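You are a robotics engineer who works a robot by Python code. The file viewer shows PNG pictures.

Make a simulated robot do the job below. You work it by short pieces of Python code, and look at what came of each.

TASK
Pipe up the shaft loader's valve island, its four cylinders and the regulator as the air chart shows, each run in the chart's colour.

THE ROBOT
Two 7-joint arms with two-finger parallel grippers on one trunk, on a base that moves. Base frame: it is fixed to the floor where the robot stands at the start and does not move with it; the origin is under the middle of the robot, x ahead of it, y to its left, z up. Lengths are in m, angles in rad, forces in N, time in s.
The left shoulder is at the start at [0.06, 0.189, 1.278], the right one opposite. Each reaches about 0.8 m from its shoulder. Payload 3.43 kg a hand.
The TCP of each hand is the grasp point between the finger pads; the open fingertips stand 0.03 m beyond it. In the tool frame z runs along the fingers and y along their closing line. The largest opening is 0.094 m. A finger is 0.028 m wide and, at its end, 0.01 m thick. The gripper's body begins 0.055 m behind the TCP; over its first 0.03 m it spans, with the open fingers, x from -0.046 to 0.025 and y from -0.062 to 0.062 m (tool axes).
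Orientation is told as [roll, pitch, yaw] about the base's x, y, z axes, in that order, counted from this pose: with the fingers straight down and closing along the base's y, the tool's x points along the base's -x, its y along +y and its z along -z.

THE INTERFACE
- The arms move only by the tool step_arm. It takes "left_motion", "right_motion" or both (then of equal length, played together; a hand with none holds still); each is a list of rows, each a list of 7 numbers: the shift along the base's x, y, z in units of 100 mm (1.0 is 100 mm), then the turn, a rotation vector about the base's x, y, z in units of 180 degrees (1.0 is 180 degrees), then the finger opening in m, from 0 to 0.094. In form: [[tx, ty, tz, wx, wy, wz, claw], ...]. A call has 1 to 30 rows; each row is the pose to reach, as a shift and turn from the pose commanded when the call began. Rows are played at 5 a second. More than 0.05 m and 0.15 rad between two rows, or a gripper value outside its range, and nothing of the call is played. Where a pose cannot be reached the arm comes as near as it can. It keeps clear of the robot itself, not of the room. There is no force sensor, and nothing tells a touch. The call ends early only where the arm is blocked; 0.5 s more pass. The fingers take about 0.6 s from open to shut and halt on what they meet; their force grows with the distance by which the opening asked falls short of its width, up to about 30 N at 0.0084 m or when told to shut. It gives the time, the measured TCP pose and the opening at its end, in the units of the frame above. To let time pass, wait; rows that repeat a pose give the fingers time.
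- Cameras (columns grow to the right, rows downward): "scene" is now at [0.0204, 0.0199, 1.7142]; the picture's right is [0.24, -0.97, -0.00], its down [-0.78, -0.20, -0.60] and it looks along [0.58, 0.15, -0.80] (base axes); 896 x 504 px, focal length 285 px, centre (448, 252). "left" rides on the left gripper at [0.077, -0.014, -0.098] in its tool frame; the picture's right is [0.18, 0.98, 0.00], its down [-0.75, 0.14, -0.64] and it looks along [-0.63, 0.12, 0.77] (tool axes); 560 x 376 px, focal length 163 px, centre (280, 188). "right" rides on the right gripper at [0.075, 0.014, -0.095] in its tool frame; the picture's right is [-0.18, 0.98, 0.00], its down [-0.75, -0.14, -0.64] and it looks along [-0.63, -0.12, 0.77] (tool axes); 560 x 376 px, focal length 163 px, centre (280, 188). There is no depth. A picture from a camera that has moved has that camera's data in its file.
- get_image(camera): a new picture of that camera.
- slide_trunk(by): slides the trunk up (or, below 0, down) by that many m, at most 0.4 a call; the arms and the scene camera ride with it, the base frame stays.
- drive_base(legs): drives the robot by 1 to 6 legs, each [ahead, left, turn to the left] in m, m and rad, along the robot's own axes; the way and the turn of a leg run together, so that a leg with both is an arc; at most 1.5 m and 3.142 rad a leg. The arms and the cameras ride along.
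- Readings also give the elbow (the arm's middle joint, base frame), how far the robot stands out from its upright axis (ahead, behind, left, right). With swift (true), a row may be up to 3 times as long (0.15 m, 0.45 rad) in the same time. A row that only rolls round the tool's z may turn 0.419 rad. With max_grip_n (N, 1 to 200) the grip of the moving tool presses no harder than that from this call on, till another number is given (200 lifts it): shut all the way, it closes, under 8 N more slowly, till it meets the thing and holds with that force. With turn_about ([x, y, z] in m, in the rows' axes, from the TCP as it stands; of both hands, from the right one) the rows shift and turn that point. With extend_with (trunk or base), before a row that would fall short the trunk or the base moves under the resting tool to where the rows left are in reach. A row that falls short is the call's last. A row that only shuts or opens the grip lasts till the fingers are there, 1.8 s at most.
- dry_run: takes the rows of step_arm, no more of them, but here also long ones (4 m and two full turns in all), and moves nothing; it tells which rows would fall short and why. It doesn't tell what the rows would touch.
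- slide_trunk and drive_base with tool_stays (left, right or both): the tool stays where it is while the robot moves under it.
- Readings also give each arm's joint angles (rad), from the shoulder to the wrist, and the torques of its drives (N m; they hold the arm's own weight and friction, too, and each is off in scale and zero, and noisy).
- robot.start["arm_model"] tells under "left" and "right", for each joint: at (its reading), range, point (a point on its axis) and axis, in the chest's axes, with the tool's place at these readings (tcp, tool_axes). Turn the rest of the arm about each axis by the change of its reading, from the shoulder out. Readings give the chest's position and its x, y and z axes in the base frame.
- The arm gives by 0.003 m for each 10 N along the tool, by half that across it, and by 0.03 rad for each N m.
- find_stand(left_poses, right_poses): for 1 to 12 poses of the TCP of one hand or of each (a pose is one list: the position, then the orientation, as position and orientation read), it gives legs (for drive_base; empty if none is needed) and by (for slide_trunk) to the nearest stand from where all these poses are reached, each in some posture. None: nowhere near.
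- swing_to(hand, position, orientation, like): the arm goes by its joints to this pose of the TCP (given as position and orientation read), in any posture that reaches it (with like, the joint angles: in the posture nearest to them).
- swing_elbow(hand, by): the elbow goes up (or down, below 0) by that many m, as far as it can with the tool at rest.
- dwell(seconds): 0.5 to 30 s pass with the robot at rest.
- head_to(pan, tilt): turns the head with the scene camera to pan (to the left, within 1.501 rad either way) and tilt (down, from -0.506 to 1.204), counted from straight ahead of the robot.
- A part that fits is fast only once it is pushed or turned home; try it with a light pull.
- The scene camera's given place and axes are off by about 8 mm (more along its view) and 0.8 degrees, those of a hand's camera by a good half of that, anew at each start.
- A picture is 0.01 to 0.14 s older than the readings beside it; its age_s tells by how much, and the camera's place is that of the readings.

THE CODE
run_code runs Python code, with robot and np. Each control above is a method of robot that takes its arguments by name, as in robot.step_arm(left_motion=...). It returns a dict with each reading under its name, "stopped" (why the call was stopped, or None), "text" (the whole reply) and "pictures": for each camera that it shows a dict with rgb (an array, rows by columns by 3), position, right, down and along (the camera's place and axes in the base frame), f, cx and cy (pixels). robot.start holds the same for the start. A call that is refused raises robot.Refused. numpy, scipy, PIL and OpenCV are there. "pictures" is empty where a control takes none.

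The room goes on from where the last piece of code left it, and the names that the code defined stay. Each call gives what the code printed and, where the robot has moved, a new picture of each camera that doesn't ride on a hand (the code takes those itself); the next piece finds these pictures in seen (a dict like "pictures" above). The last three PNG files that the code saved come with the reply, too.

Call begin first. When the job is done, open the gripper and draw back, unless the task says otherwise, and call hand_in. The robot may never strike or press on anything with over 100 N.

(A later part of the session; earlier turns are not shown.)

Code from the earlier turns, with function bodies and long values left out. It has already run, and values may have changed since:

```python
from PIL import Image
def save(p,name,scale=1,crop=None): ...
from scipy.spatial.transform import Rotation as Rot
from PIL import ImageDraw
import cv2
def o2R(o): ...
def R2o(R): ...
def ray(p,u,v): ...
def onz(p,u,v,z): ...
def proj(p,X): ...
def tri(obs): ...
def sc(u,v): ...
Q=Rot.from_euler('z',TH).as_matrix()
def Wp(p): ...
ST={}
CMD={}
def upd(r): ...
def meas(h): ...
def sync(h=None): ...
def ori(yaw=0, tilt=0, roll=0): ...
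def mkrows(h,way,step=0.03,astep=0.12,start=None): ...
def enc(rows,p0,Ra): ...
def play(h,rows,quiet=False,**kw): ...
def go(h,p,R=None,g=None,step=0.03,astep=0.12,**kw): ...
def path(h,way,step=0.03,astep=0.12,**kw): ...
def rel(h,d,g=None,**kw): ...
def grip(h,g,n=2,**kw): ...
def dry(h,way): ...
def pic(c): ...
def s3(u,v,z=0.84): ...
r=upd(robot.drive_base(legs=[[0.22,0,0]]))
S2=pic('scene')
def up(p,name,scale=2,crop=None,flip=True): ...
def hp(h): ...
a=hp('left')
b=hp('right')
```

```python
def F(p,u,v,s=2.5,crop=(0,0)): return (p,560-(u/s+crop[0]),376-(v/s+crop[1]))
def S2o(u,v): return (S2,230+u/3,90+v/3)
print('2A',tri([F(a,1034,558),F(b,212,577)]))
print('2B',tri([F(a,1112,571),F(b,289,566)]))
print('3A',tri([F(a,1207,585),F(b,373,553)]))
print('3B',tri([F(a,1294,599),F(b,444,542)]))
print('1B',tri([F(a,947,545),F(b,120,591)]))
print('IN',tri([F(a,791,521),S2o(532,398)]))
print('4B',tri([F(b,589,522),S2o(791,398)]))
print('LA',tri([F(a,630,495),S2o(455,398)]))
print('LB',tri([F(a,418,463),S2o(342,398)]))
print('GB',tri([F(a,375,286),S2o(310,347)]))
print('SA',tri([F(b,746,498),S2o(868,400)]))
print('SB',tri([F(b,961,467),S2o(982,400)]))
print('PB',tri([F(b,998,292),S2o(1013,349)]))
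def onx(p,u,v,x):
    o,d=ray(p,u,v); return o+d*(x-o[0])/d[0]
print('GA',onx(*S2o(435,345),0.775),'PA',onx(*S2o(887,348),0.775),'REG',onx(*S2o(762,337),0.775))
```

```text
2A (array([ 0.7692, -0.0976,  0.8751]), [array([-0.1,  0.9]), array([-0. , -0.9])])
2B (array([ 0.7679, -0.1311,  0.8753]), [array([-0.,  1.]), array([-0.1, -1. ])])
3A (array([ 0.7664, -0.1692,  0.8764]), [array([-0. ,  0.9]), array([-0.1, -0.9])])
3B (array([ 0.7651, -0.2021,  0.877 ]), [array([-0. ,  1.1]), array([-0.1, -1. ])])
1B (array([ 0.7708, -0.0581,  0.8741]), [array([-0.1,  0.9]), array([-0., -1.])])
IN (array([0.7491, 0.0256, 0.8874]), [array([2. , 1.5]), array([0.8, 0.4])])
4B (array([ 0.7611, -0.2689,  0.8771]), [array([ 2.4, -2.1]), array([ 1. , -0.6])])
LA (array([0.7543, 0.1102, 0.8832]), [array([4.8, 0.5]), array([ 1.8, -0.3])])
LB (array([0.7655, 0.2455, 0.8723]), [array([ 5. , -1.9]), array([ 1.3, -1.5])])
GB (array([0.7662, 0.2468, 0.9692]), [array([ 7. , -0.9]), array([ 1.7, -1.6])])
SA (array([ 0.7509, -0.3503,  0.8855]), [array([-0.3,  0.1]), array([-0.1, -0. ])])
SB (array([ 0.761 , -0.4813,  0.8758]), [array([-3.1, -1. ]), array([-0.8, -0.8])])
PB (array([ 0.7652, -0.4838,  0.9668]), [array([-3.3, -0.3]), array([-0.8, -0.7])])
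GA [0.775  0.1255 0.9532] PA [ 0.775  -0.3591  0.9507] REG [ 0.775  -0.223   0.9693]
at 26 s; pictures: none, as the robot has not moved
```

```python
import pickle
CAL={'left':[a],'right':[b]}
def lookposes(sgn):
    yc=-0.12
    L=[(0.69,0.30,0.92,0,25,0),(0.70,0.37,1.0,0,25,0),(0.70,0.24,1.0,0,30,0),(0.66,0.30,0.98,25,35,0),(0.66,0.34,0.95,-30,20,0),(0.62,0.2,1.02,0,45,20),(0.70,0.10,0.91,0,25,0),(0.68,0.12,0.93,-30,15,0),(0.68,0.05,0.94,25,30,-20),(0.70,0.0,0.91,0,25,0),(0.62,-0.02,1.0,0,40,0),(0.70,-0.10,1.01,0,25,0),(0.70,-0.09,0.91,0,25,0),(0.67,0.0,0.95,0,5,15)]
    return [((x,yc+sgn*y,z),ori(sgn*yw,t,sgn*ro)) for x,y,z,yw,t,ro in L]
go('right',(0.6,-0.55,1.1),ori(0,25))
for P,R in lookposes(1):
    if go('left',P,R): CAL['left'].append(hp('left'))
go('left',(0.6,0.31,1.1),ori(0,25))
```

```text
right at [ 0.5993 -0.5502  1.0983] err mm [-0.7 -0.2 -1.7] ang 0.0024 gap 0.0941
left at [0.6865 0.181  0.9205] err mm [-3.5  1.   0.5] ang 0.006 gap 0.0942
left at [0.6952 0.2493 1.0011] err mm [-4.8 -0.7  1.1] ang 0.004 gap 0.0942
left at [0.6981 0.1195 1.0011] err mm [-1.9 -0.5  1.1] ang 0.0078 gap 0.0942
STOPPED None ['left hand out of reach, approached as far as the arm can: row 2 (row 2: joint 3, 5 at its end (1 is at the shoulder); short by 0.015 m and 0.105 rad)'] [ 0.0268 -0.0404  0.0155] 0.3203288866919183
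left at [0.6868 0.1396 0.9955] err mm [ 26.8 -40.4  15.5] ang 0.3203 gap 0.0942
left at [0.661  0.2183 0.9494] err mm [ 1.  -1.7 -0.6] ang 0.0047 gap 0.0942
STOPPED None ['left hand out of reach, approached as far as the arm can: row 3 (row 3: joint 3, 7 at its end (1 is at the shoulder); short by 0.013 m and 0.052 rad)'] [ 0.0231  0.0803 -0.0368] 0.4111898147279851
left at [0.6431 0.1603 0.9832] err mm [ 23.1  80.3 -36.8] ang 0.4112 gap 0.0942
STOPPED None ['left hand out of reach, approached as far as the arm can: row 3 (row 3: joint 3, 7 at its end (1 is at the shoulder); short by 0.011 m and 0.017 rad)'] [-0.0331  0.112   0.0453] 0.22831047306685606
left at [0.6669 0.092  0.9553] err mm [-33.1 112.   45.3] ang 0.2283 gap 0.0942
left at [0.6802 0.0028 0.9278] err mm [ 0.2  2.8 -2.2] ang 0.0041 gap 0.0942
STOPPED None ['left hand out of reach, approached as far as the arm can: row 7 (row 7: joint 3, 5 at its end (1 is at the shoulder); short by 0.007 m and 0.105 rad)'] [ 0.0007  0.03   -0.0055] 0.4333175898486824
left at [ 0.6807 -0.04    0.9345] err mm [ 0.7 30.  -5.5] ang 0.4333 gap 0.0942
STOPPED None ['left hand out of reach, approached as far as the arm can: row 1 (row 1: joint 3, 5 at its end (1 is at the shoulder); short by 0.02 m and 0.052 rad)'] [-0.0158  0.0707  0.0218] 0.1788310038325166
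left at [ 0.6842 -0.0493  0.9318] err mm [-15.8  70.7  21.8] ang 0.1788 gap 0.0942
left at [ 0.6191 -0.1416  0.9996] err mm [-0.9 -1.6 -0.4] ang 0.0042 gap 0.0942
left at [ 0.697  -0.2184  1.0093] err mm [-3.   1.6 -0.7] ang 0.0075 gap 0.0942
left at [ 0.6971 -0.2127  0.907 ] err mm [-2.9 -2.7 -3. ] ang 0.005 gap 0.0942
left at [ 0.6688 -0.1213  0.9486] err mm [-1.2 -1.3 -1.4] ang 0.0128 gap 0.0942
left at [0.5989 0.3115 1.1002] err mm [-1.1  1.5  0.2] ang 0.007 gap 0.0942
at 56 s; pictures: scene
```

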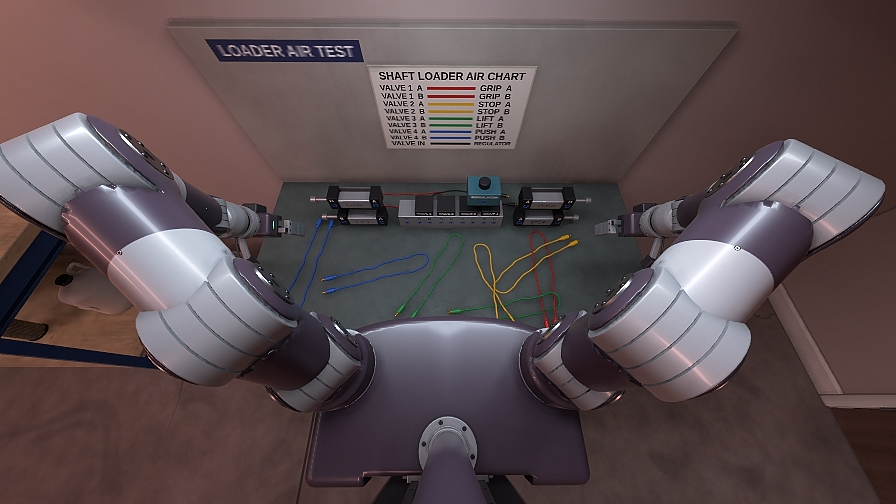

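```python
for P,R in lookposes(-1):
    if go('right',P,R): CAL['right'].append(hp('right'))
go('right',(0.6,-0.55,1.1),ori(0,25))
def sheet(ps,name,cols=3,scale=1):
    rows=(len(ps)+cols-1)//cols
    im=Image.new('RGB',(560*cols,376*rows))
    for i,p in enumerate(ps): im.paste(Image.fromarray(np.ascontiguousarray(p['rgb'][::-1,::-1])),(560*(i%cols),376*(i//cols)))
    im.save(name)
sheet(CAL['left'][1:13],'l.png'); sheet(CAL['right'][1:13],'r.png')
```

```text
right at [ 0.6917 -0.418   0.9195] err mm [ 1.7  2.  -0.5] ang 0.0081 gap 0.0941
right at [ 0.6988 -0.4918  0.9989] err mm [-1.2 -1.8 -1.1] ang 0.0011 gap 0.0941
right at [ 0.6994 -0.3591  1.0006] err mm [-0.6  0.9  0.6] ang 0.0073 gap 0.0941
STOPPED None ['right hand out of reach, approached as far as the arm can: row 2 (row 2: joint 3, 5 at its end (1 is at the shoulder); short by 0.005 m and 0.035 rad)'] [0.0225 0.035  0.0135] 0.26310165382164385
right at [ 0.6825 -0.385   0.9935] err mm [22.5 35.  13.5] ang 0.2631 gap 0.0941
right at [ 0.6611 -0.4612  0.9484] err mm [ 1.1 -1.2 -1.6] ang 0.0052 gap 0.0941
STOPPED None ['right hand out of reach, approached as far as the arm can: row 3 (row 3: joint 3, 7 at its end (1 is at the shoulder); short by 0.005 m and 0.017 rad)'] [ 0.0218 -0.0765 -0.0381] 0.37603432207683524
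right at [ 0.6418 -0.3965  0.9819] err mm [ 21.8 -76.5 -38.1] ang 0.376 gap 0.0941
STOPPED None ['right hand out of reach, approached as far as the arm can: row 3 (row 3: joint 3, 7 at its end (1 is at the shoulder); short by 0.01 m and 0.017 rad)'] [-0.0336 -0.1096  0.0484] 0.228481443996112
right at [ 0.6664 -0.3296  0.9584] err mm [ -33.6 -109.6   48.4] ang 0.2285 gap 0.0941
right at [ 0.6796 -0.2422  0.9276] err mm [-0.4 -2.2 -2.4] ang 0.008 gap 0.0941
STOPPED None ['right hand out of reach, approached as far as the arm can: row 7 (row 7: joint 3, 5 at its end (1 is at the shoulder); short by 0.004 m and 0.052 rad)'] [ 0.001  -0.0245 -0.0043] 0.386785825343397
right at [ 0.681  -0.1945  0.9357] err mm [  1.  -24.5  -4.3] ang 0.3868 gap 0.0941
STOPPED None ['right hand out of reach, approached as far as the arm can: row 1 (row 1: joint 3, 5 at its end (1 is at the shoulder); short by 0.017 m and 0.052 rad)'] [-0.0162 -0.0658  0.0234] 0.21733960375635997
right at [ 0.6838 -0.1858  0.9334] err mm [-16.2 -65.8  23.4] ang 0.2173 gap 0.0941
STOPPED None ['right hand out of reach, approached as far as the arm can: row 1 (row 1: joint 3, 5 at its end (1 is at the shoulder); short by 0.018 m and 0.052 rad)'] [ 0.0621 -0.0819 -0.0641] 0.3177564472279562
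right at [ 0.6821 -0.1819  0.9359] err mm [ 62.1 -81.9 -64.1] ang 0.3178 gap 0.0941
STOPPED None ['right hand out of reach, approached as far as the arm can: row 1 (row 1: joint 3, 5 at its end (1 is at the shoulder); short by 0.019 m and 0.035 rad)'] [-0.0167 -0.1515 -0.0669] 0.19846690055256352
right at [ 0.6833 -0.1715  0.9431] err mm [ -16.7 -151.5  -66.9] ang 0.1985 gap 0.0941
right at [ 0.7001 -0.0288  0.9084] err mm [ 0.1  1.2 -1.6] ang 0.003 gap 0.0941
right at [ 0.6724 -0.1192  0.9471] err mm [ 2.4  0.8 -2.9] ang 0.0056 gap 0.0941
right at [ 0.5999 -0.5477  1.1   ] err mm [-0.1  2.3  0. ] ang 0.0089 gap 0.0941
at 81 s; pictures: scene, l.png, r.png
```

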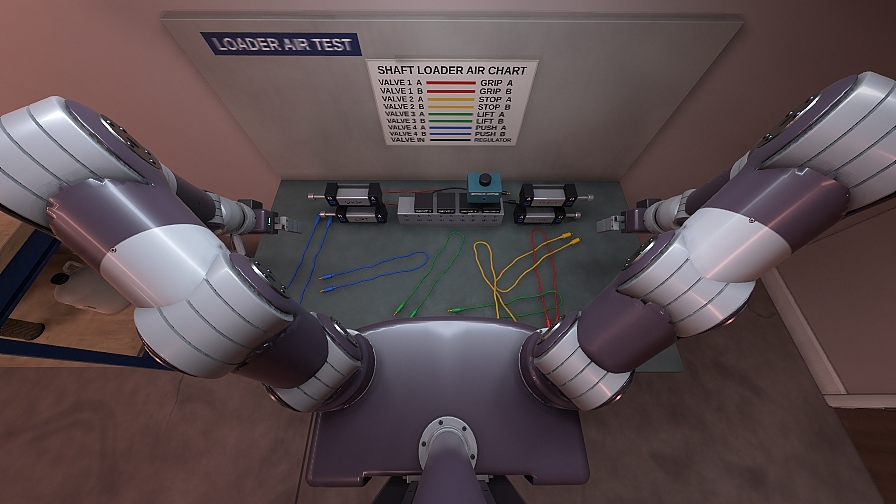

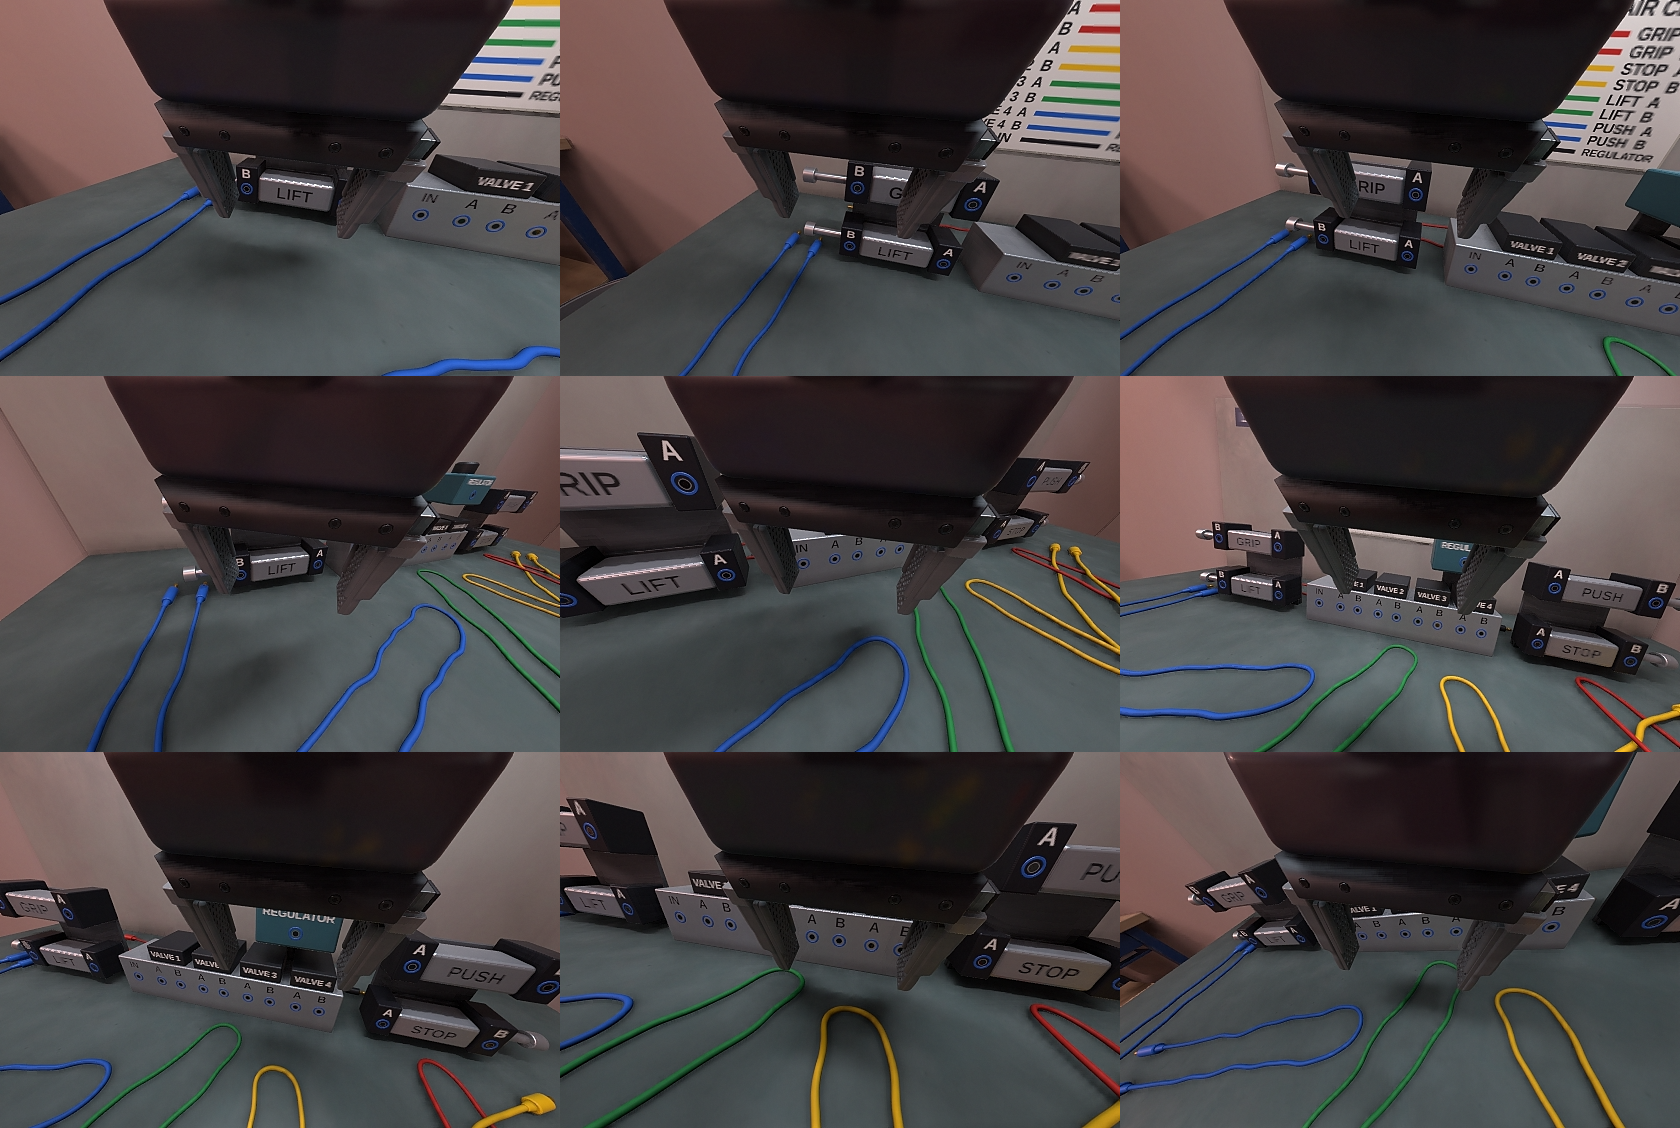

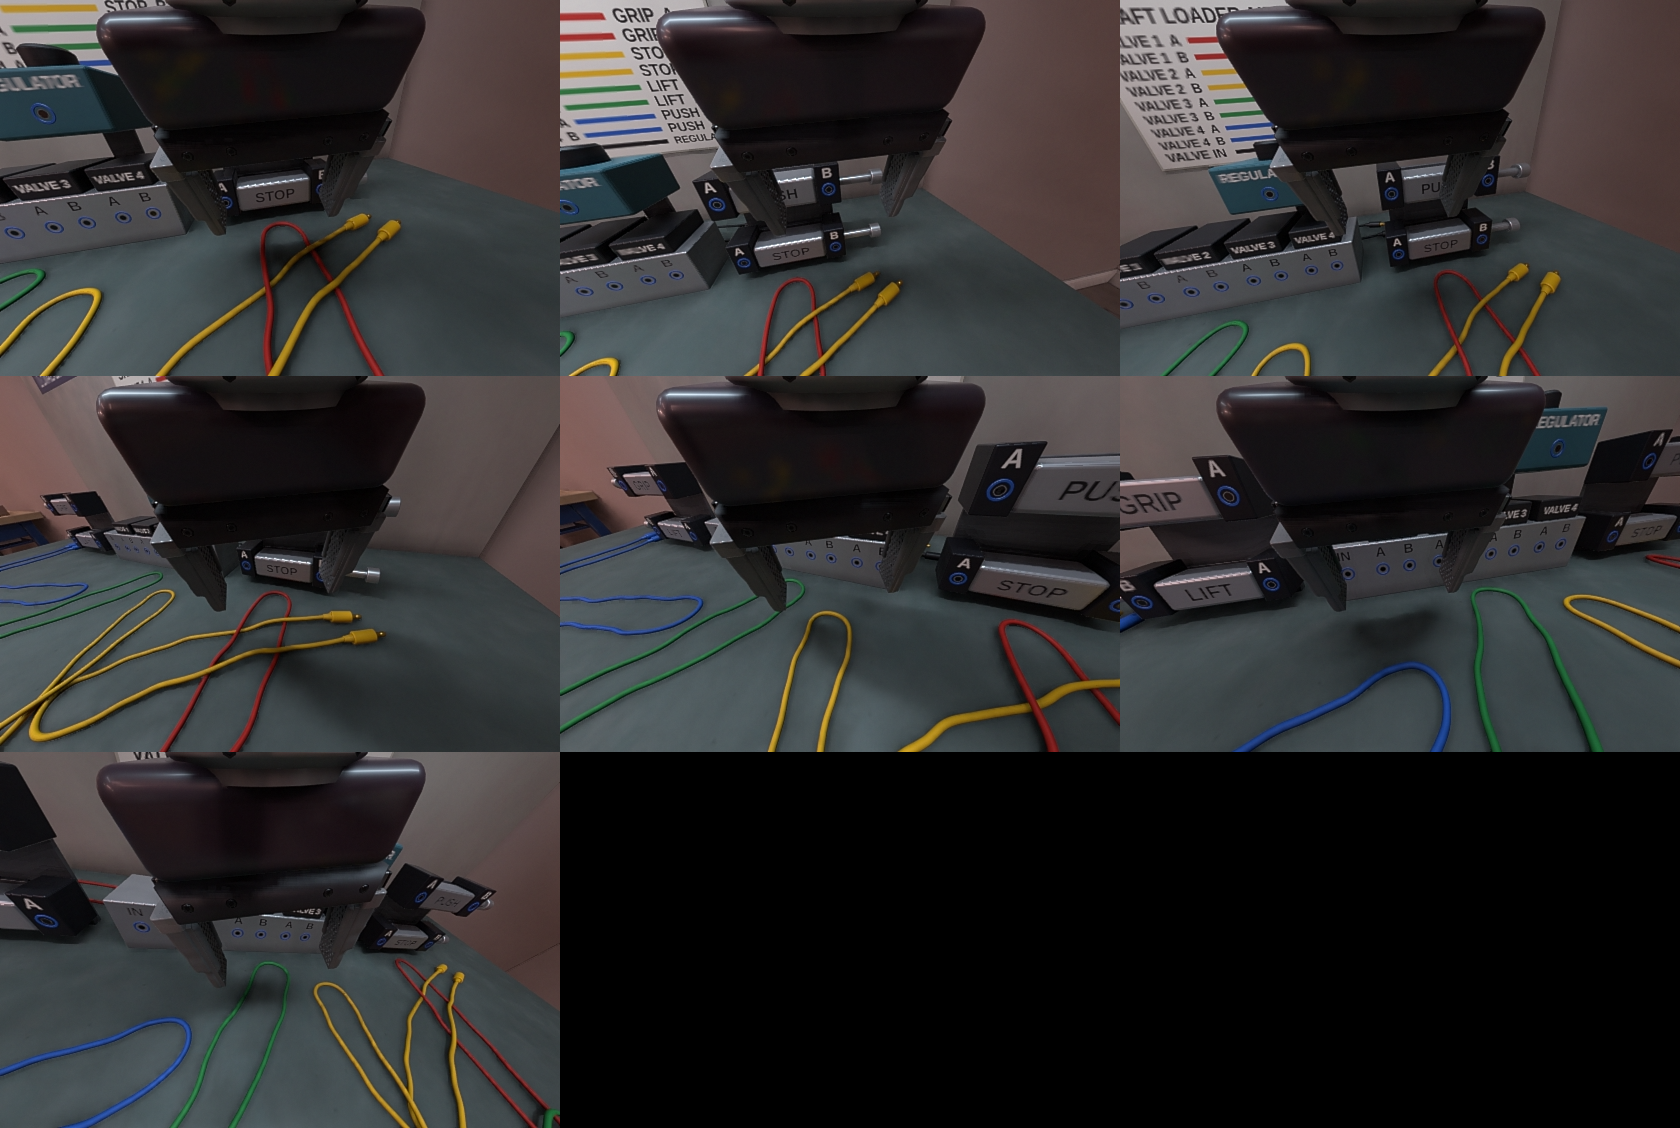

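```python
from scipy.optimize import least_squares
from scipy import ndimage as ndi
PORT={'IN':(0.768,0.027,0.875),'1A':(0.768,-0.022,0.875),'1B':(0.768,-0.057,0.875),'2A':(0.768,-0.097,0.875),'2B':(0.768,-0.131,0.875),'3A':(0.768,-0.169,0.875),'3B':(0.768,-0.203,0.875),'4A':(0.768,-0.241,0.875),'4B':(0.768,-0.273,0.875),
'LA':(0.768,0.112,0.872),'LB':(0.768,0.245,0.872),'GA':(0.768,0.112,0.966),'GB':(0.768,0.245,0.966),'SA':(0.768,-0.352,0.872),'SB':(0.768,-0.485,0.872),'PA':(0.768,-0.352,0.966),'PB':(0.768,-0.485,0.966),'REG':(0.768,-0.22,0.985)}
PORT={k:np.array(v) for k,v in PORT.items()}
def rect(p,C,e1,e2,half,res):
    n=int(round(half/res)); s=np.arange(-n,n+1)*res
    X=C+s[None,:,None]*np.array(e1)+s[:,None,None]*np.array(e2)
    uv=proj(p,X.reshape(-1,3)).reshape(len(s),len(s),2)-0.5
    return cv2.remap(p['rgb'],uv[...,0].astype('f4'),uv[...,1].astype('f4'),cv2.INTER_CUBIC)
def blue(im):
    f=im.astype('f4'); return (f[...,2]-f[...,0])/(f.sum(-1)/3+40)
def findring(p,C,search=0.010,r=0.0072,res=0.00025):
    if (C-p['position'])@p['along']<0.04: return None
    uv=proj(p,C)
    if not(10<uv[0]<550 and 10<uv[1]<366): return None
    im=rect(p,C,(0,-1,0),(0,0,-1),search+0.012,res); B=blue(im)
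    n=int(round(0.012/res)); s=np.arange(-n,n+1)*res; rr=np.hypot(s[None],s[:,None])
    T=np.exp(-0.5*((rr-r)/0.0013)**2).astype('f4')
    M=cv2.matchTemplate(B,T,cv2.TM_CCOEFF_NORMED)
    i,j=np.unravel_index(M.argmax(),M.shape); m=M.shape[0]//2
    if not(0<i<2*m and 0<j<2*m): return None
    di=0.5*(M[i-1,j]-M[i+1,j])/(M[i-1,j]-2*M[i,j]+M[i+1,j]); dj=0.5*(M[i,j-1]-M[i,j+1])/(M[i,j-1]-2*M[i,j]+M[i,j+1])
    X=C+np.array([0,-(j+dj-m)*res,-(i+di-m)*res])
    return proj(p,X),M[i,j],X
# look at ring size
p=CAL['left'][1]
tiles=[]
for h in CAL:
  for p in CAL[h][:4]:
    tiles.append(np.hstack([rect(p,PORT[k] if h=='left' else PORT[k2],(0,-1,0),(0,0,-1),0.02,0.00025) for k,k2 in zip(['IN','1A','LA','LB','GA','GB'],['4B','4A','SA','SB','PA','REG'])]))
Image.fromarray(np.vstack(tiles)).save('t.png')
for r in (0.006,0.0065,0.007,0.0075,0.008): print(r,findring(CAL['left'][1],PORT['IN'],r=r),findring(CAL['left'][1],PORT['LB'],r=r))
```

```text
0.006 (array([139.0428, 161.0909]), np.float32(0.62919104), array([0.768 , 0.0188, 0.8754])) (array([313.2524, 187.0697]), np.float32(0.6864641), array([0.768 , 0.2375, 0.8766]))
0.0065 (array([139.1462, 161.0092]), np.float32(0.8223802), array([0.768 , 0.0188, 0.8753])) (array([313.2614, 186.9437]), np.float32(0.77516574), array([0.768 , 0.2375, 0.8764]))
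0.007 (array([139.1863, 160.9816]), np.float32(0.94767153), array([0.768 , 0.0189, 0.8753])) (array([313.2784, 186.8207]), np.float32(0.822372), array([0.768 , 0.2375, 0.8762]))
0.0075 (array([139.2059, 160.9721]), np.float32(0.9700461), array([0.768 , 0.0189, 0.8753])) (array([313.2872, 186.7856]), np.float32(0.8279441), array([0.768 , 0.2375, 0.8762]))
0.008 (array([139.204 , 160.9946]), np.float32(0.8778789), array([0.768 , 0.0189, 0.8753])) (array([313.2993, 186.8817]), np.float32(0.79072446), array([0.768 , 0.2376, 0.8763]))
at 81 s; pictures: t.png
```

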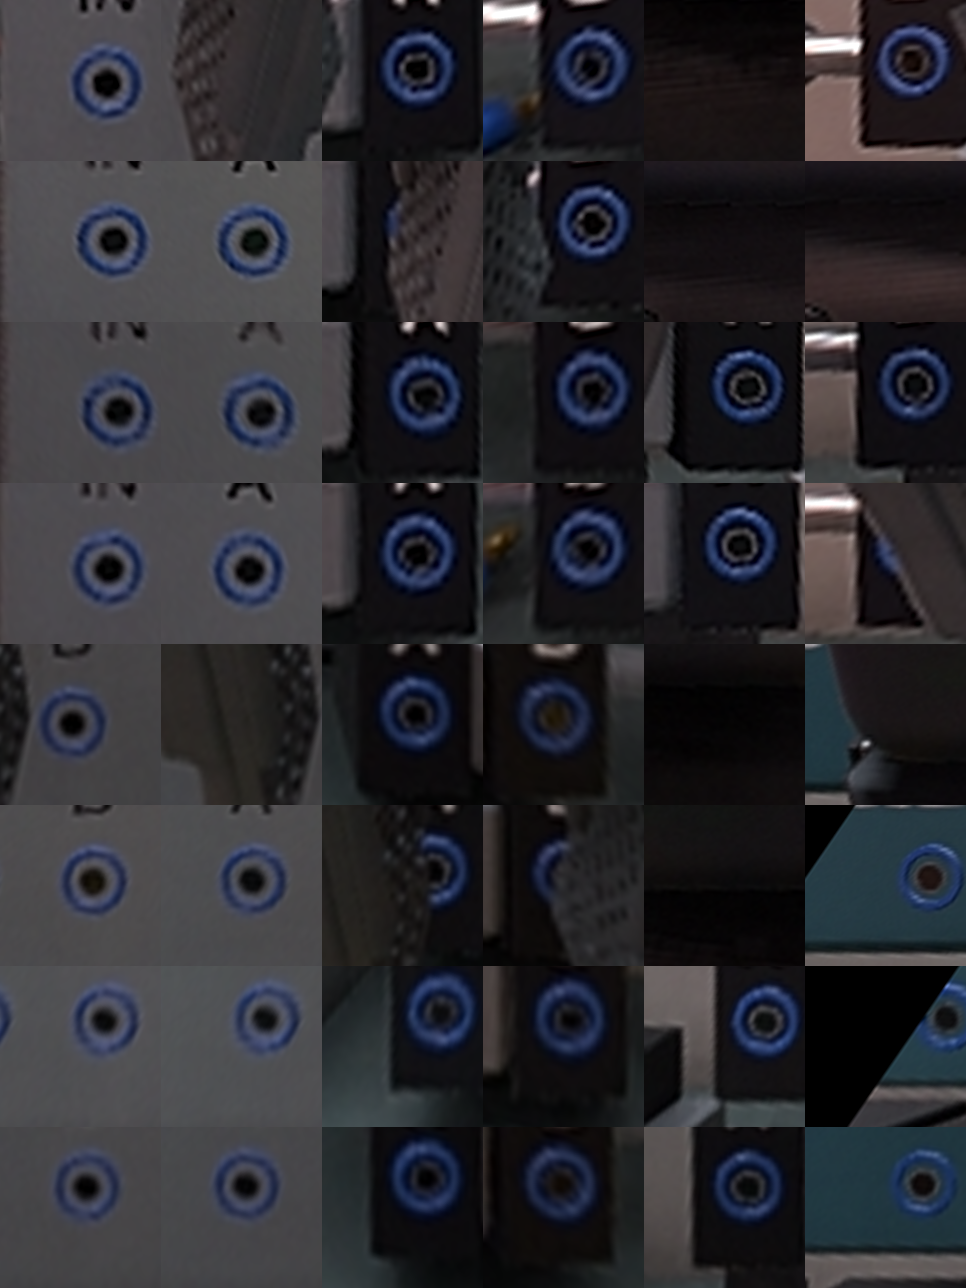

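```python
CC={'left':np.zeros(7),'right':np.zeros(7),'scene':np.zeros(7)}
def corr(p,c):
    M=np.stack([p['right'],p['down'],p['along']],1)
    U,_,Vt=np.linalg.svd(M); M=U@Vt
    M2=M@Rot.from_rotvec(c[3:6]).as_matrix()
    q=dict(p); q['position']=p['position']+M@c[:3]; q['right'],q['down'],q['along']=M2.T; q['f']=p['f']*(1+c[6]); q['raw']=p
    return q
for k in PORT:
    PORT[k]=PORT[k]+np.array([0,-0.004 if k[0] in 'I12LG' else 0,0.003 if k[0] in 'LGSP' else 0])
PORT['REG']=np.array([0.768,-0.228,0.986])
keys=list(PORT)
def detect(search,thr=0.78):
    OBS=[]
    for h in CAL:
        for i,p in enumerate(CAL[h]):
            q=corr(p,CC[h])
            for k in keys:
                d=PORT[k]-q['position']
                if np.linalg.norm(d)>0.42 or d[0]/np.linalg.norm(d)<0.5: continue
                f=findring(q,PORT[k],search,r=0.0073)
                if f and f[1]>thr: OBS.append((h,i,k,f[0],f[1]))
    return OBS
def BA(OBS,usef=False):
    def unpack(x): return {'left':x[:7]*[1,1,1,1,1,1,usef],'right':x[7:14]*[1,1,1,1,1,1,usef]},{k:x[14+3*i:17+3*i] for i,k in enumerate(keys)}
    def res(x):
        cc,P=unpack(x); qs={(h,i):corr(p,cc[h]) for h in CAL for i,p in enumerate(CAL[h])}
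        r=[proj(qs[h,i],P[k])-uv for h,i,k,uv,s in OBS]
        return np.concatenate(r+[x[:3]/0.01*.3,x[7:10]/0.01*.3,x[[6,13]]])
    x0=np.concatenate([CC['left'],CC['right']]+[PORT[k] for k in keys])
    s=least_squares(res,x0,loss='soft_l1',f_scale=0.3,x_scale=0.001)
    cc,P=unpack(s.x); r=s.fun[:2*len(OBS)].reshape(-1,2)
    print('n',len(OBS),'rms',np.sqrt((r**2).mean()),'max',abs(r).max(),cc)
    return cc,P,r
for it,s in enumerate((0.012,0.005)):
    OBS=detect(s); cc,P,r=BA(OBS); CC.update(cc); PORT.update(P)
for k in keys: print(k,PORT[k],sum(o[2]==k for o in OBS))
cc2,P2,r2=BA(OBS,True)
for h in CAL:
    for i in range(len(CAL[h])):
        m=[j for j,o in enumerate(OBS) if o[0]==h and o[1]==i]
        print(h,i,len(m),r[m].mean(0),r[m].std(0))
```

```text
n 113 rms 0.41249622693028576 max 2.008544745119991 {'left': array([-0.0007,  0.0069, -0.0025, -0.002 ,  0.0019, -0.002 ,  0.    ]), 'right': array([-0.0063,  0.0065, -0.0123, -0.0024,  0.0072, -0.0018,  0.    ])}
n 121 rms 0.4433859687308443 max 1.925474456352589 {'left': array([ 0.0004,  0.0062, -0.0025, -0.0024,  0.0012, -0.0021, -0.    ]), 'right': array([-0.0056,  0.0051, -0.0132, -0.0051,  0.0066, -0.0012, -0.    ])}
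IN [0.7665 0.0219 0.883 ] 9
1A [ 0.7659 -0.0208  0.8833] 10
1B [ 0.7656 -0.0549  0.8833] 10
2A [ 0.7657 -0.0941  0.8833] 10
2B [ 0.7655 -0.1279  0.8833] 11
3A [ 0.7655 -0.1669  0.8831] 11
3B [ 0.7654 -0.201   0.8831] 10
4A [ 0.7649 -0.2403  0.8835] 8
4B [ 0.765  -0.2738  0.8832] 8
LA [0.7669 0.109  0.8827] 6
LB [0.7665 0.2385 0.8839] 2
GA [0.7662 0.1092 0.9784] 4
GB [0.7674 0.2387 0.9777] 2
SA [ 0.7647 -0.3606  0.8829] 6
SB [ 0.7605 -0.4877  0.8839] 1
PA [ 0.7639 -0.3611  0.9787] 6
PB [ 0.7633 -0.4909  0.9787] 4
REG [ 0.7652 -0.2268  0.9981] 3
n 121 rms 0.42497728028629767 max 1.9037808219348165 {'left': array([ 0.0004,  0.0045,  0.0002, -0.0062,  0.0002, -0.0021, -0.0157]), 'right': array([-0.006 ,  0.0045, -0.0161, -0.0034,  0.0057, -0.0013,  0.0154])}
left 0 8 [-0.1808  0.1484] [0.1752 0.0473]
left 1 5 [ 0.1929 -0.3736] [0.0699 0.1175]
left 2 6 [-0.0792  0.0841] [0.137 0.094]
left 3 7 [0.0354 0.2188] [0.1215 0.0801]
code13:42: RuntimeWarning: Mean of empty slice.
  print(h,i,len(m),r[m].mean(0),r[m].std(0))
numpy/_core/_methods.py:136: RuntimeWarning: invalid value encountered in divide
  ret = um.true_divide(
numpy/_core/_methods.py:222: RuntimeWarning: Degrees of freedom <= 0 for slice
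  ret = _var(a, axis=axis, dtype=dtype, out=out, ddof=ddof,
numpy/_core/_methods.py:180: RuntimeWarning: invalid value encountered in divide
  arrmean = um.true_divide(arrmean, div, out=arrmean,
numpy/_core/_methods.py:211: RuntimeWarning: invalid value encountered in divide
  ret = um.true_divide(
left 4 0 [nan nan] [nan nan]
left 5 7 [-0.4255 -0.4684] [0.0816 0.1513]
left 6 11 [-0.2501 -0.1251] [0.2051 0.0922]
left 7 12 [0.1916 0.0236] [0.3099 0.0998]
left 8 8 [0.7269 0.1274] [0.4843 0.099 ]
left 9 7 [-0.1392 -0.0125] [0.7459 0.0651]
right 0 10 [-0.6021  0.7027] [0.3201 0.3382]
right 1 5 [ 0.0759 -0.047 ] [0.1841 0.1177]
right 2 4 [-0.4334 -0.7881] [0.3291 0.2234]
right 3 9 [ 0.7399 -0.0348] [0.2276 0.2361]
right 4 0 [nan nan] [nan nan]
right 5 6 [-0.7356 -0.1534] [0.567  0.0462]
right 6 10 [ 0.128  -0.0393] [0.3277 0.0952]
right 7 6 [0.3612 0.0681] [0.2447 0.0476]
at 81 s; pictures: none, as the robot has not moved
```

```python
AM={h:{k:np.array(v) for k,v in robot.start['arm_model'][h].items()} for h in ('left','right')}
print(AM['left']['tool_axes'])
def rodr(a,t):
    K=np.array([[0,-a[2],a[1]],[a[2],0,-a[0]],[-a[1],a[0],0]]); return np.eye(3)+np.sin(t)*K+(1-np.cos(t))*K@K
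def chest():
    return Q.T@np.array(ST['chest position']), Q.T@np.array(ST['chest axes']).T
def fk(h,q,ch=None,full=False):
    m=AM[h]; cp,cR=ch or chest()
    R=cR.copy(); t=cp.copy(); pts=[];axs=[]
    for i in range(7):
        a=m['axis'][i]/np.linalg.norm(m['axis'][i]); pt=m['point'][i]
        pts.append(R@pt+t); axs.append(R@a)
        Ri=rodr(a,q[i]-m['at'][i]); t=t+R@(pt-Ri@pt); R=R@Ri
    P=R@m['tcp']+t; Rt=R@m['tool_axes'].T
    if full: return P,Rt,np.array(pts),np.array(axs)
    return P,Rt
def qnow(h): return np.array(ST[h+'_joint angles'])
for h in AM: print(fk(h,qnow(h))[0]-meas(h)[0], Rot.from_matrix(fk(h,qnow(h))[1]@meas(h)[1].T).as_rotvec(), qnow(h))
def ik(h,P,R,q0,ch=None,iters=60,center=0.05):
    lo,hi=AM[h]['range'].T; q=np.array(q0,float); mid=(lo+hi)/2; rng=(hi-lo)/2
    for it in range(iters):
        p,Rt,pts,axs=fk(h,q,ch,True)
        e=np.r_[P-p,0.3*Rot.from_matrix(R@Rt.T).as_rotvec()]
        J=np.vstack([np.cross(axs,p-pts).T,0.3*axs.T])
        act=np.ones(7)
        for _ in range(3):
            Ja=J*act; Ji=Ja.T@np.linalg.inv(Ja@Ja.T+1e-4*np.eye(6))
            z=-center*((q-mid)/rng)**3*act*(it<iters-15)
            dq=Ji@e+(np.eye(7)-Ji@Ja)@z
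            bad=((q>=hi-1e-6)&(dq>0))|((q<=lo+1e-6)&(dq<0))
            if not (bad&(act>0)).any(): break
            act[bad]=0
        dq*=min(1,0.3/max(abs(dq).max(),1e-9)); q=np.clip(q+dq,lo,hi)
    p,Rt=fk(h,q,ch); err=np.linalg.norm(np.r_[P-p,0.3*Rot.from_matrix(R@Rt.T).as_rotvec()])
    return q,err,np.minimum(q-lo,hi-q).min()
def chat(x,y,z): return np.array([x,y,z]),np.eye(3)
print(chest())
qn=np.array([0,0.6,0.6,1.4,0,0.5,0])
for cz in (1.277,1.2,1.13):
  for cx in (0.15,0.22):
    print('chest',cx,cz)
    for nm,P,yw,t in [('ins',(0.73,0.1,0.9),0,20),('insL',(0.73,0.24,0.9),0,20),('insC',(0.73,-0.15,0.9),0,20),('insHi',(0.73,0.1,1.0),0,20),('pk',(0.5,0.1,0.865),0,20),('pk90',(0.5,0.1,0.865),90,20),('pk-90',(0.5,0.1,0.865),-90,20),('pk180',(0.45,0.1,0.865),160,20),('bk',(0.88,0.1,0.87),90,0)]:
        q0=qn.copy(); q0[6]=np.radians(yw)
        q,e,mg=ik('left',np.array(P),ori(yw,t),q0,chat(cx,-0.112,cz))
        print('  ',nm,np.round(q,2),round(e,3),round(mg,2))
```

```text
[[-1.      0.     -0.002 ]
 [ 0.      1.      0.0002]
 [ 0.002   0.0002 -1.    ]]
[-0.0014  0.0001  0.0021] [ 0.001  -0.0031  0.0004] [ 0.784  0.227  0.548  1.862  1.049  0.361 -1.759]
[-0.0021 -0.0012  0.0018] [-0.0019 -0.0009 -0.0024] [ 0.815  0.627 -0.15   2.227  1.183  0.339 -1.922]
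(array([ 0.2167, -0.1125,  1.264 ]), array([[ 1.    , -0.0036,  0.001 ],
       [ 0.0036,  1.    , -0.0001],
       [-0.001 ,  0.0002,  1.    ]]))
chest 0.15 1.277
   ins [ 0.05  1.05  0.56  1.04  0.13  0.14 -0.17] 0.0 0.82
   insL [ 0.35  1.15  0.48  0.92  0.43  0.28 -0.74] 0.0 0.68
   insC [-0.47  1.28  0.34  0.85 -0.41  0.39  0.82] 0.0 0.57
   insHi [ 0.05  0.78  0.53  1.25  0.07  0.24 -0.12] 0.0 0.72
   pk [ 0.1   0.75  1.03  1.62 -0.06 -0.6  -0.05] 0.0 0.63
   pk90 [-0.16  0.54  1.45  0.97 -0.99  0.42  2.69] 0.0 0.21
   pk-90 [ 0.31  0.59  1.37  0.99  0.86  0.44 -2.71] 0.0 0.29
   pk180 [-0.    0.57  1.43  0.92 -0.22  0.56  3.  ] 0.0 0.0
   bk [ 0.03  1.81 -0.15  0.4   0.    0.96  1.54] 0.093 0.0
chest 0.22 1.277
   ins [ 0.06  0.86  0.72  1.3  -0.24 -0.09  0.18] 0.0 0.94
   insL [ 0.4   0.8   1.01  0.85  0.72  0.21 -1.09] 0.0 0.64
   insC [-0.54  0.94  0.82  0.86 -0.67  0.28  1.16] 0.0 0.68
   insHi [ 0.06  0.52  0.77  1.43  0.29  0.07 -0.35] 0.0 0.83
   pk [ 0.15  0.76  1.12  1.76 -0.07 -0.83 -0.1 ] 0.0 0.54
   pk90 [-0.21  0.36  1.66  1.09 -1.23  0.36  3.  ] 0.003 0.0
   pk-90 [ 0.4   0.38  1.64  1.06  1.01  0.38 -2.97] 0.0 0.02
   pk180 [ 0.02  0.37  1.66  1.03 -0.24  0.43  3.  ] 0.009 0.0
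   bk [ 0.04  1.74 -0.06  0.45  0.    0.96  1.53] 0.039 0.0
chest 0.15 1.2
   ins [ 0.05  0.83  0.55  1.21  0.08  0.21 -0.13] 0.0 0.75
   insL [ 0.35  0.93  0.48  1.09  0.36  0.34 -0.67] 0.0 0.62
   insC [-0.47  1.04  0.38  0.99 -0.36  0.44  0.77] 0.0 0.52
   insHi [ 0.05  0.63  0.45  1.36  0.05  0.36 -0.09] 0.0 0.6
   pk [ 0.1   0.44  1.    1.85 -0.07 -0.5  -0.03] 0.0 0.66
   pk90 [-0.16  0.29  1.3   1.33 -0.92  0.44  2.62] 0.0 0.36
   pk-90 [ 0.31  0.35  1.23  1.34  0.81  0.47 -2.66] 0.0 0.35
   pk180 [-0.    0.37  1.21  1.35 -0.22  0.56  3.  ] 0.0 0.0
   bk [ 0.03  1.55 -0.01  0.52  0.    0.96  1.54] 0.082 0.0
chest 0.22 1.2
   ins [ 0.06  0.53  0.9   1.3   0.31  0.07 -0.36] 0.0 0.76
   insL [ 0.4   0.62  0.85  1.17  0.63  0.23 -1.  ] 0.0 0.73
   insC [-0.54  0.74  0.71  1.12 -0.59  0.32  1.08] 0.0 0.64
   insHi [ 0.06  0.42  0.55  1.64  0.11  0.19 -0.17] 0.0 0.73
   pk [ 0.15  0.42  1.09  2.03 -0.08 -0.74 -0.09] 0.0 0.54
   pk90 [-0.21  0.04  1.54  1.46 -1.1   0.38  2.86] 0.0 0.11
   pk-90 [ 0.4   0.11  1.46  1.46  0.93  0.4  -2.88] 0.0 0.12
   pk180 [ 0.   -0.03  1.66  1.32 -0.22  0.54  3.  ] 0.001 0.0
   bk [0.04 1.5  0.   0.63 0.   0.96 1.53] 0.029 0.0
chest 0.15 1.13
   ins [ 0.05  0.68  0.48  1.32  0.06  0.31 -0.1 ] 0.0 0.65
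   insL [ 0.35  0.78  0.42  1.2   0.28  0.43 -0.59] 0.0 0.53
   insC [-0.47  0.88  0.35  1.09 -0.31  0.53  0.71] 0.0 0.43
   insHi [ 0.05  0.53  0.34  1.41  0.04  0.51 -0.08] 0.0 0.45
   pk [ 0.1   0.2   0.89  2.05 -0.1  -0.35 -0.  ] 0.0 0.52
   pk90 [-0.16  0.18  1.05  1.64 -0.83  0.47  2.51] 0.0 0.49
   pk-90 [ 0.31  0.23  0.99  1.64  0.73  0.51 -2.56] 0.0 0.44
   pk180 [-0.    0.37  0.77  1.79 -0.22  0.56  3.  ] 0.0 0.0
   bk [ 0.03  1.51 -0.25  0.77  0.    0.96  1.54] 0.078 0.0
chest 0.22 1.13
   ins [ 0.06  0.47  0.61  1.59  0.16  0.13 -0.22] 0.0 0.78
   insL [ 0.4   0.53  0.62  1.42  0.5   0.28 -0.86] 0.0 0.68
   insC [-0.54  0.63  0.56  1.31 -0.48  0.39  0.96] 0.0 0.57
   insHi [ 0.06  0.32  0.41  1.71  0.06  0.35 -0.11] 0.0 0.61
   pk [ 0.15  0.14  0.96  2.26 -0.1  -0.57 -0.06] 0.0 0.3
   pk90 [-0.21 -0.08  1.26  1.8  -0.97  0.42  2.72] 0.0 0.23
   pk-90 [ 0.4  -0.    1.18  1.79  0.82  0.45 -2.76] 0.0 0.24
   pk180 [-0.   -0.1   1.29  1.72 -0.22  0.56  3.  ] 0.0 0.0
   bk [ 0.04  1.47 -0.34  1.    0.    0.96  1.53] 0.032 0.0
at 81 s; pictures: none, as the robot has not moved
```

```python
def base(dx=0,dy=0,dz=0,stay=None):
    kw={'tool_stays':stay} if stay else {}
    if dx or dy:
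        r=upd(robot.drive_base(legs=[[dx,dy,0]],**kw))
        if r['stopped']: print('BASE',r['stopped'])
    if dz:
        r=upd(robot.slide_trunk(by=dz,**kw))
        if r['stopped']: print('TRUNK',r['stopped'])
    sync(); print('chest',chest()[0])
base(-0.06,0,-0.08)
for n,uv in dict(b1a=(330,585),b1b=(333,615),b2a=(314,449),b2b=(345,453),g1a=(523,663),g1b=(556,680),g2a=(676,666),g2b=(683,703),y1a=(795,735),y1b=(858,720),y2a=(963,484),y2b=(988,498),r1a=(927,698),r1b=(950,697)).items(): print(n,s3(*uv,0.845))
print(CMD)
dry('left',[((0.6,-0.05,0.98),ori(0,20))])
dry('right',[((0.6,-0.19,0.99),ori(90,20))])
```

```text
chest [ 0.1569 -0.1115  1.1858]
b1a [0.5631 0.2759 0.845 ]
b1b [0.5225 0.2627 0.845 ]
b2a [0.7766 0.3487 0.845 ]
b2b [0.7697 0.3053 0.845 ]
g1a [0.4624 0.0361 0.845 ]
g1b [ 0.4421 -0.0023  0.845 ]
g2a [ 0.4595 -0.1347  0.845 ]
g2b [ 0.4158 -0.1418  0.845 ]
y1a [ 0.3804 -0.2595  0.845 ]
y1b [ 0.3973 -0.3284  0.845 ]
y2a [ 0.7203 -0.5114  0.845 ]
y2b [ 0.6974 -0.5385  0.845 ]
r1a [ 0.4227 -0.407   0.845 ]
r1b [ 0.424  -0.4322  0.845 ]
{'left': (array([0.5391, 0.3097, 1.0212]), array([[-0.9052,  0.0036,  0.425 ],
       [ 0.0009,  1.    , -0.0064],
       [-0.425 , -0.0054, -0.9052]])), 'right': (array([ 0.5408, -0.5485,  1.0202]), array([[-0.9077, -0.0008,  0.4196],
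       [ 0.0027,  1.    ,  0.0077],
       [-0.4196,  0.0082, -0.9077]]))}
every row is in reach
every row is in reach
at 84 s; pictures: scene
```

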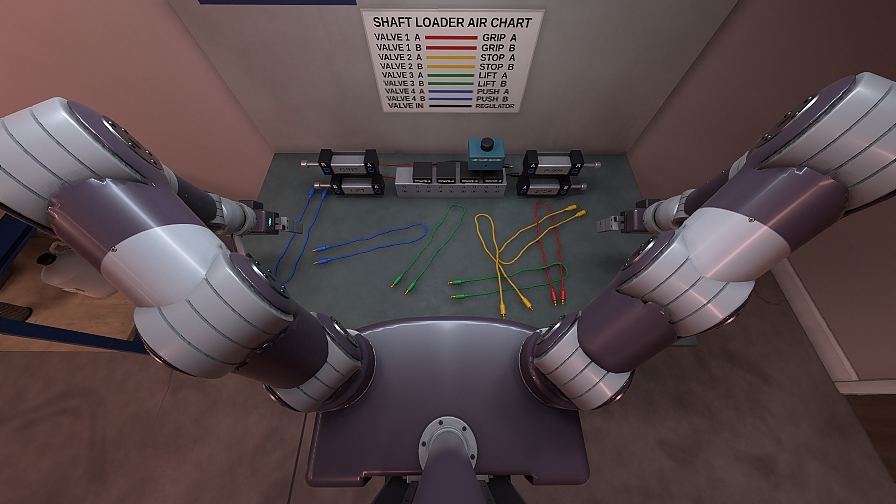

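```python
def cp(h):
    p=hp(h); return corr(p,CC[h])
go('left',(0.6,0.0,0.96),ori(0,20),0.012)
go('right',(0.62,-0.15,1.04),ori(90,40))
b=cp('right'); a=cp('left')
up(b,'r.png',2.5); up(a,'l.png',2.5)
print(qnow('left'),qnow('right'))
```

```text
left at [0.5969 0.0016 0.9592] err mm [-3.1  1.6 -0.8] ang 0.0034 gap 0.0122
right at [ 0.6198 -0.149   1.04  ] err mm [-0.2  1.   0. ] ang 0.0044 gap 0.0941
[-0.241  0.262  0.737  1.796  1.627 -0.082 -1.407] [-0.047  0.721 -0.07   1.934  1.042  0.836 -2.353]
at 90 s; pictures: scene, r.png, l.png
```

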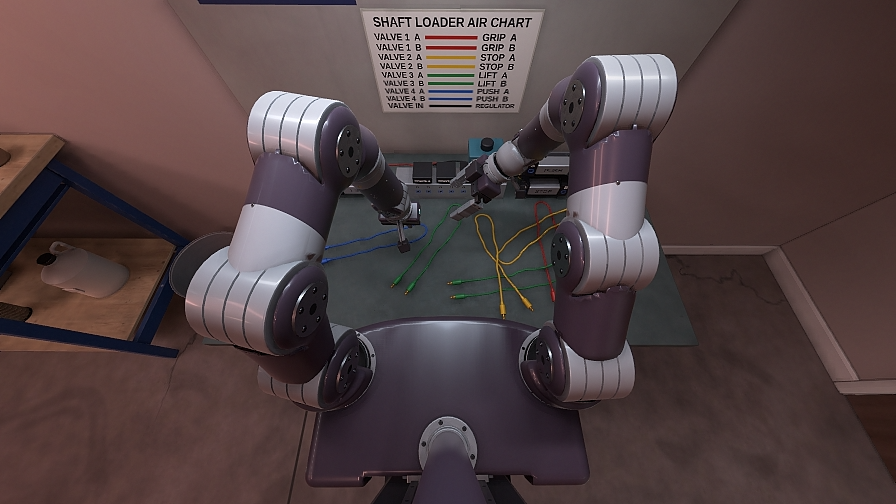

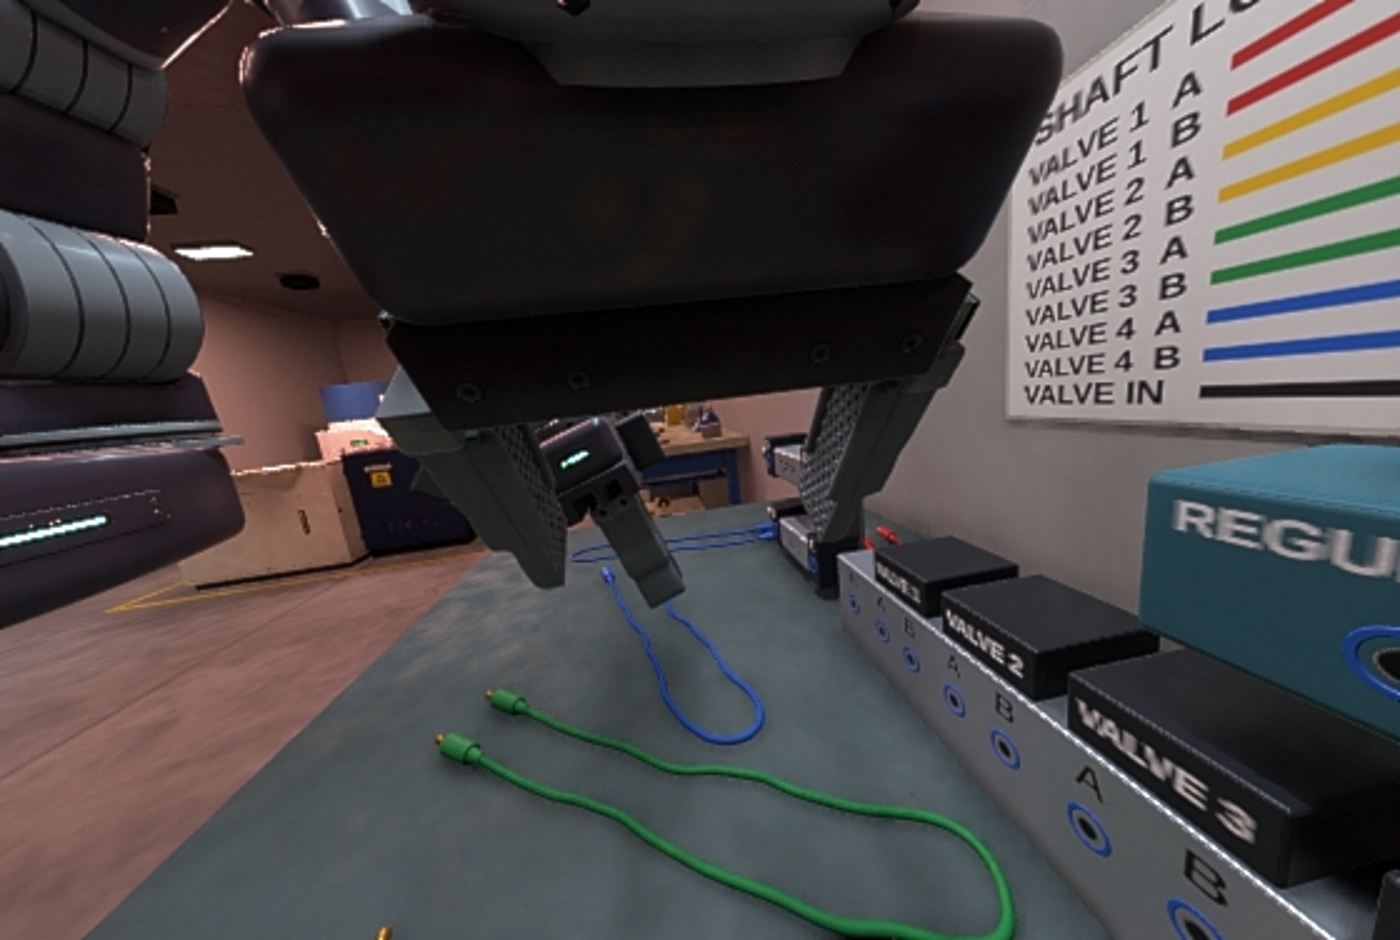

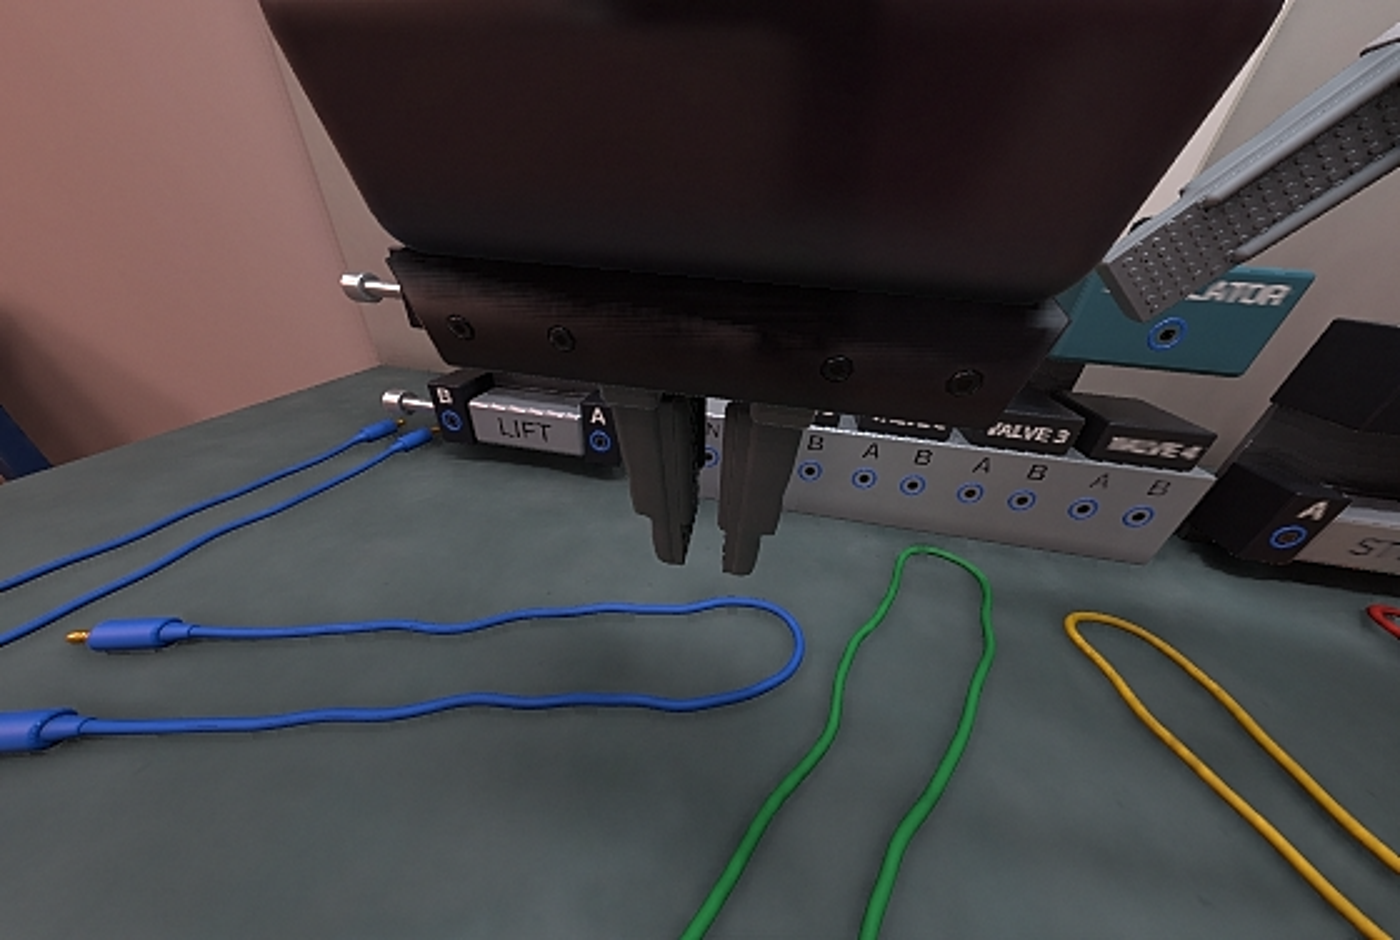

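```python
def gridim(p,C,e1,e2,half,res=0.00025,step=0.01,gam=1.0,lab=None):
    im=rect(p,np.array(C,float),np.array(e1,float),np.array(e2,float),half,res)
    if gam!=1: im=(255*(im/255.)**gam).astype('u1')
    I=Image.fromarray(im); d=ImageDraw.Draw(I); n=im.shape[0]//2
    k=int(half/step+1e-6)
    for i in range(-k,k+1):
        for j in range(-k,k+1):
            x=n+i*step/res; y=n+j*step/res; c=(255,255,0) if (i==0 or j==0) else (255,255,255)
            d.line([x-1,y,x+1,y],fill=c); d.line([x,y-1,x,y+1],fill=c)
    if lab: d.text((3,3),lab,fill=(255,255,255))
    return I
def hcat(ims,name=None):
    W=sum(i.width for i in ims);H=max(i.height for i in ims); I=Image.new('RGB',(W,H)); x=0
    for i in ims: I.paste(i,(x,0)); x+=i.width
    if name: I.save(name)
    return I
def vcat(ims,name=None):
    W=max(i.width for i in ims);H=sum(i.height for i in ims); I=Image.new('RGB',(W,H)); y=0
    for i in ims: I.paste(i,(0,y)); y+=i.height
    if name: I.save(name)
    return I
P,R=meas('left')
hcat([gridim(b,P+R@[0,yy,-0.03],-R[:,0],R[:,2],0.09,0.00025,gam=0.6) for yy in (-0.016,-0.05)],'t.png')
hcat([gridim(a,(0.575,0.27,0.848),(0,-1,0),(-1,0,0),0.05,0.0002),gridim(b,(0.455,0.02,0.848),(0,-1,0),(-1,0,0),0.05,0.0002)],'u.png')
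```

```text
at 90 s; pictures: t.png, u.png
```

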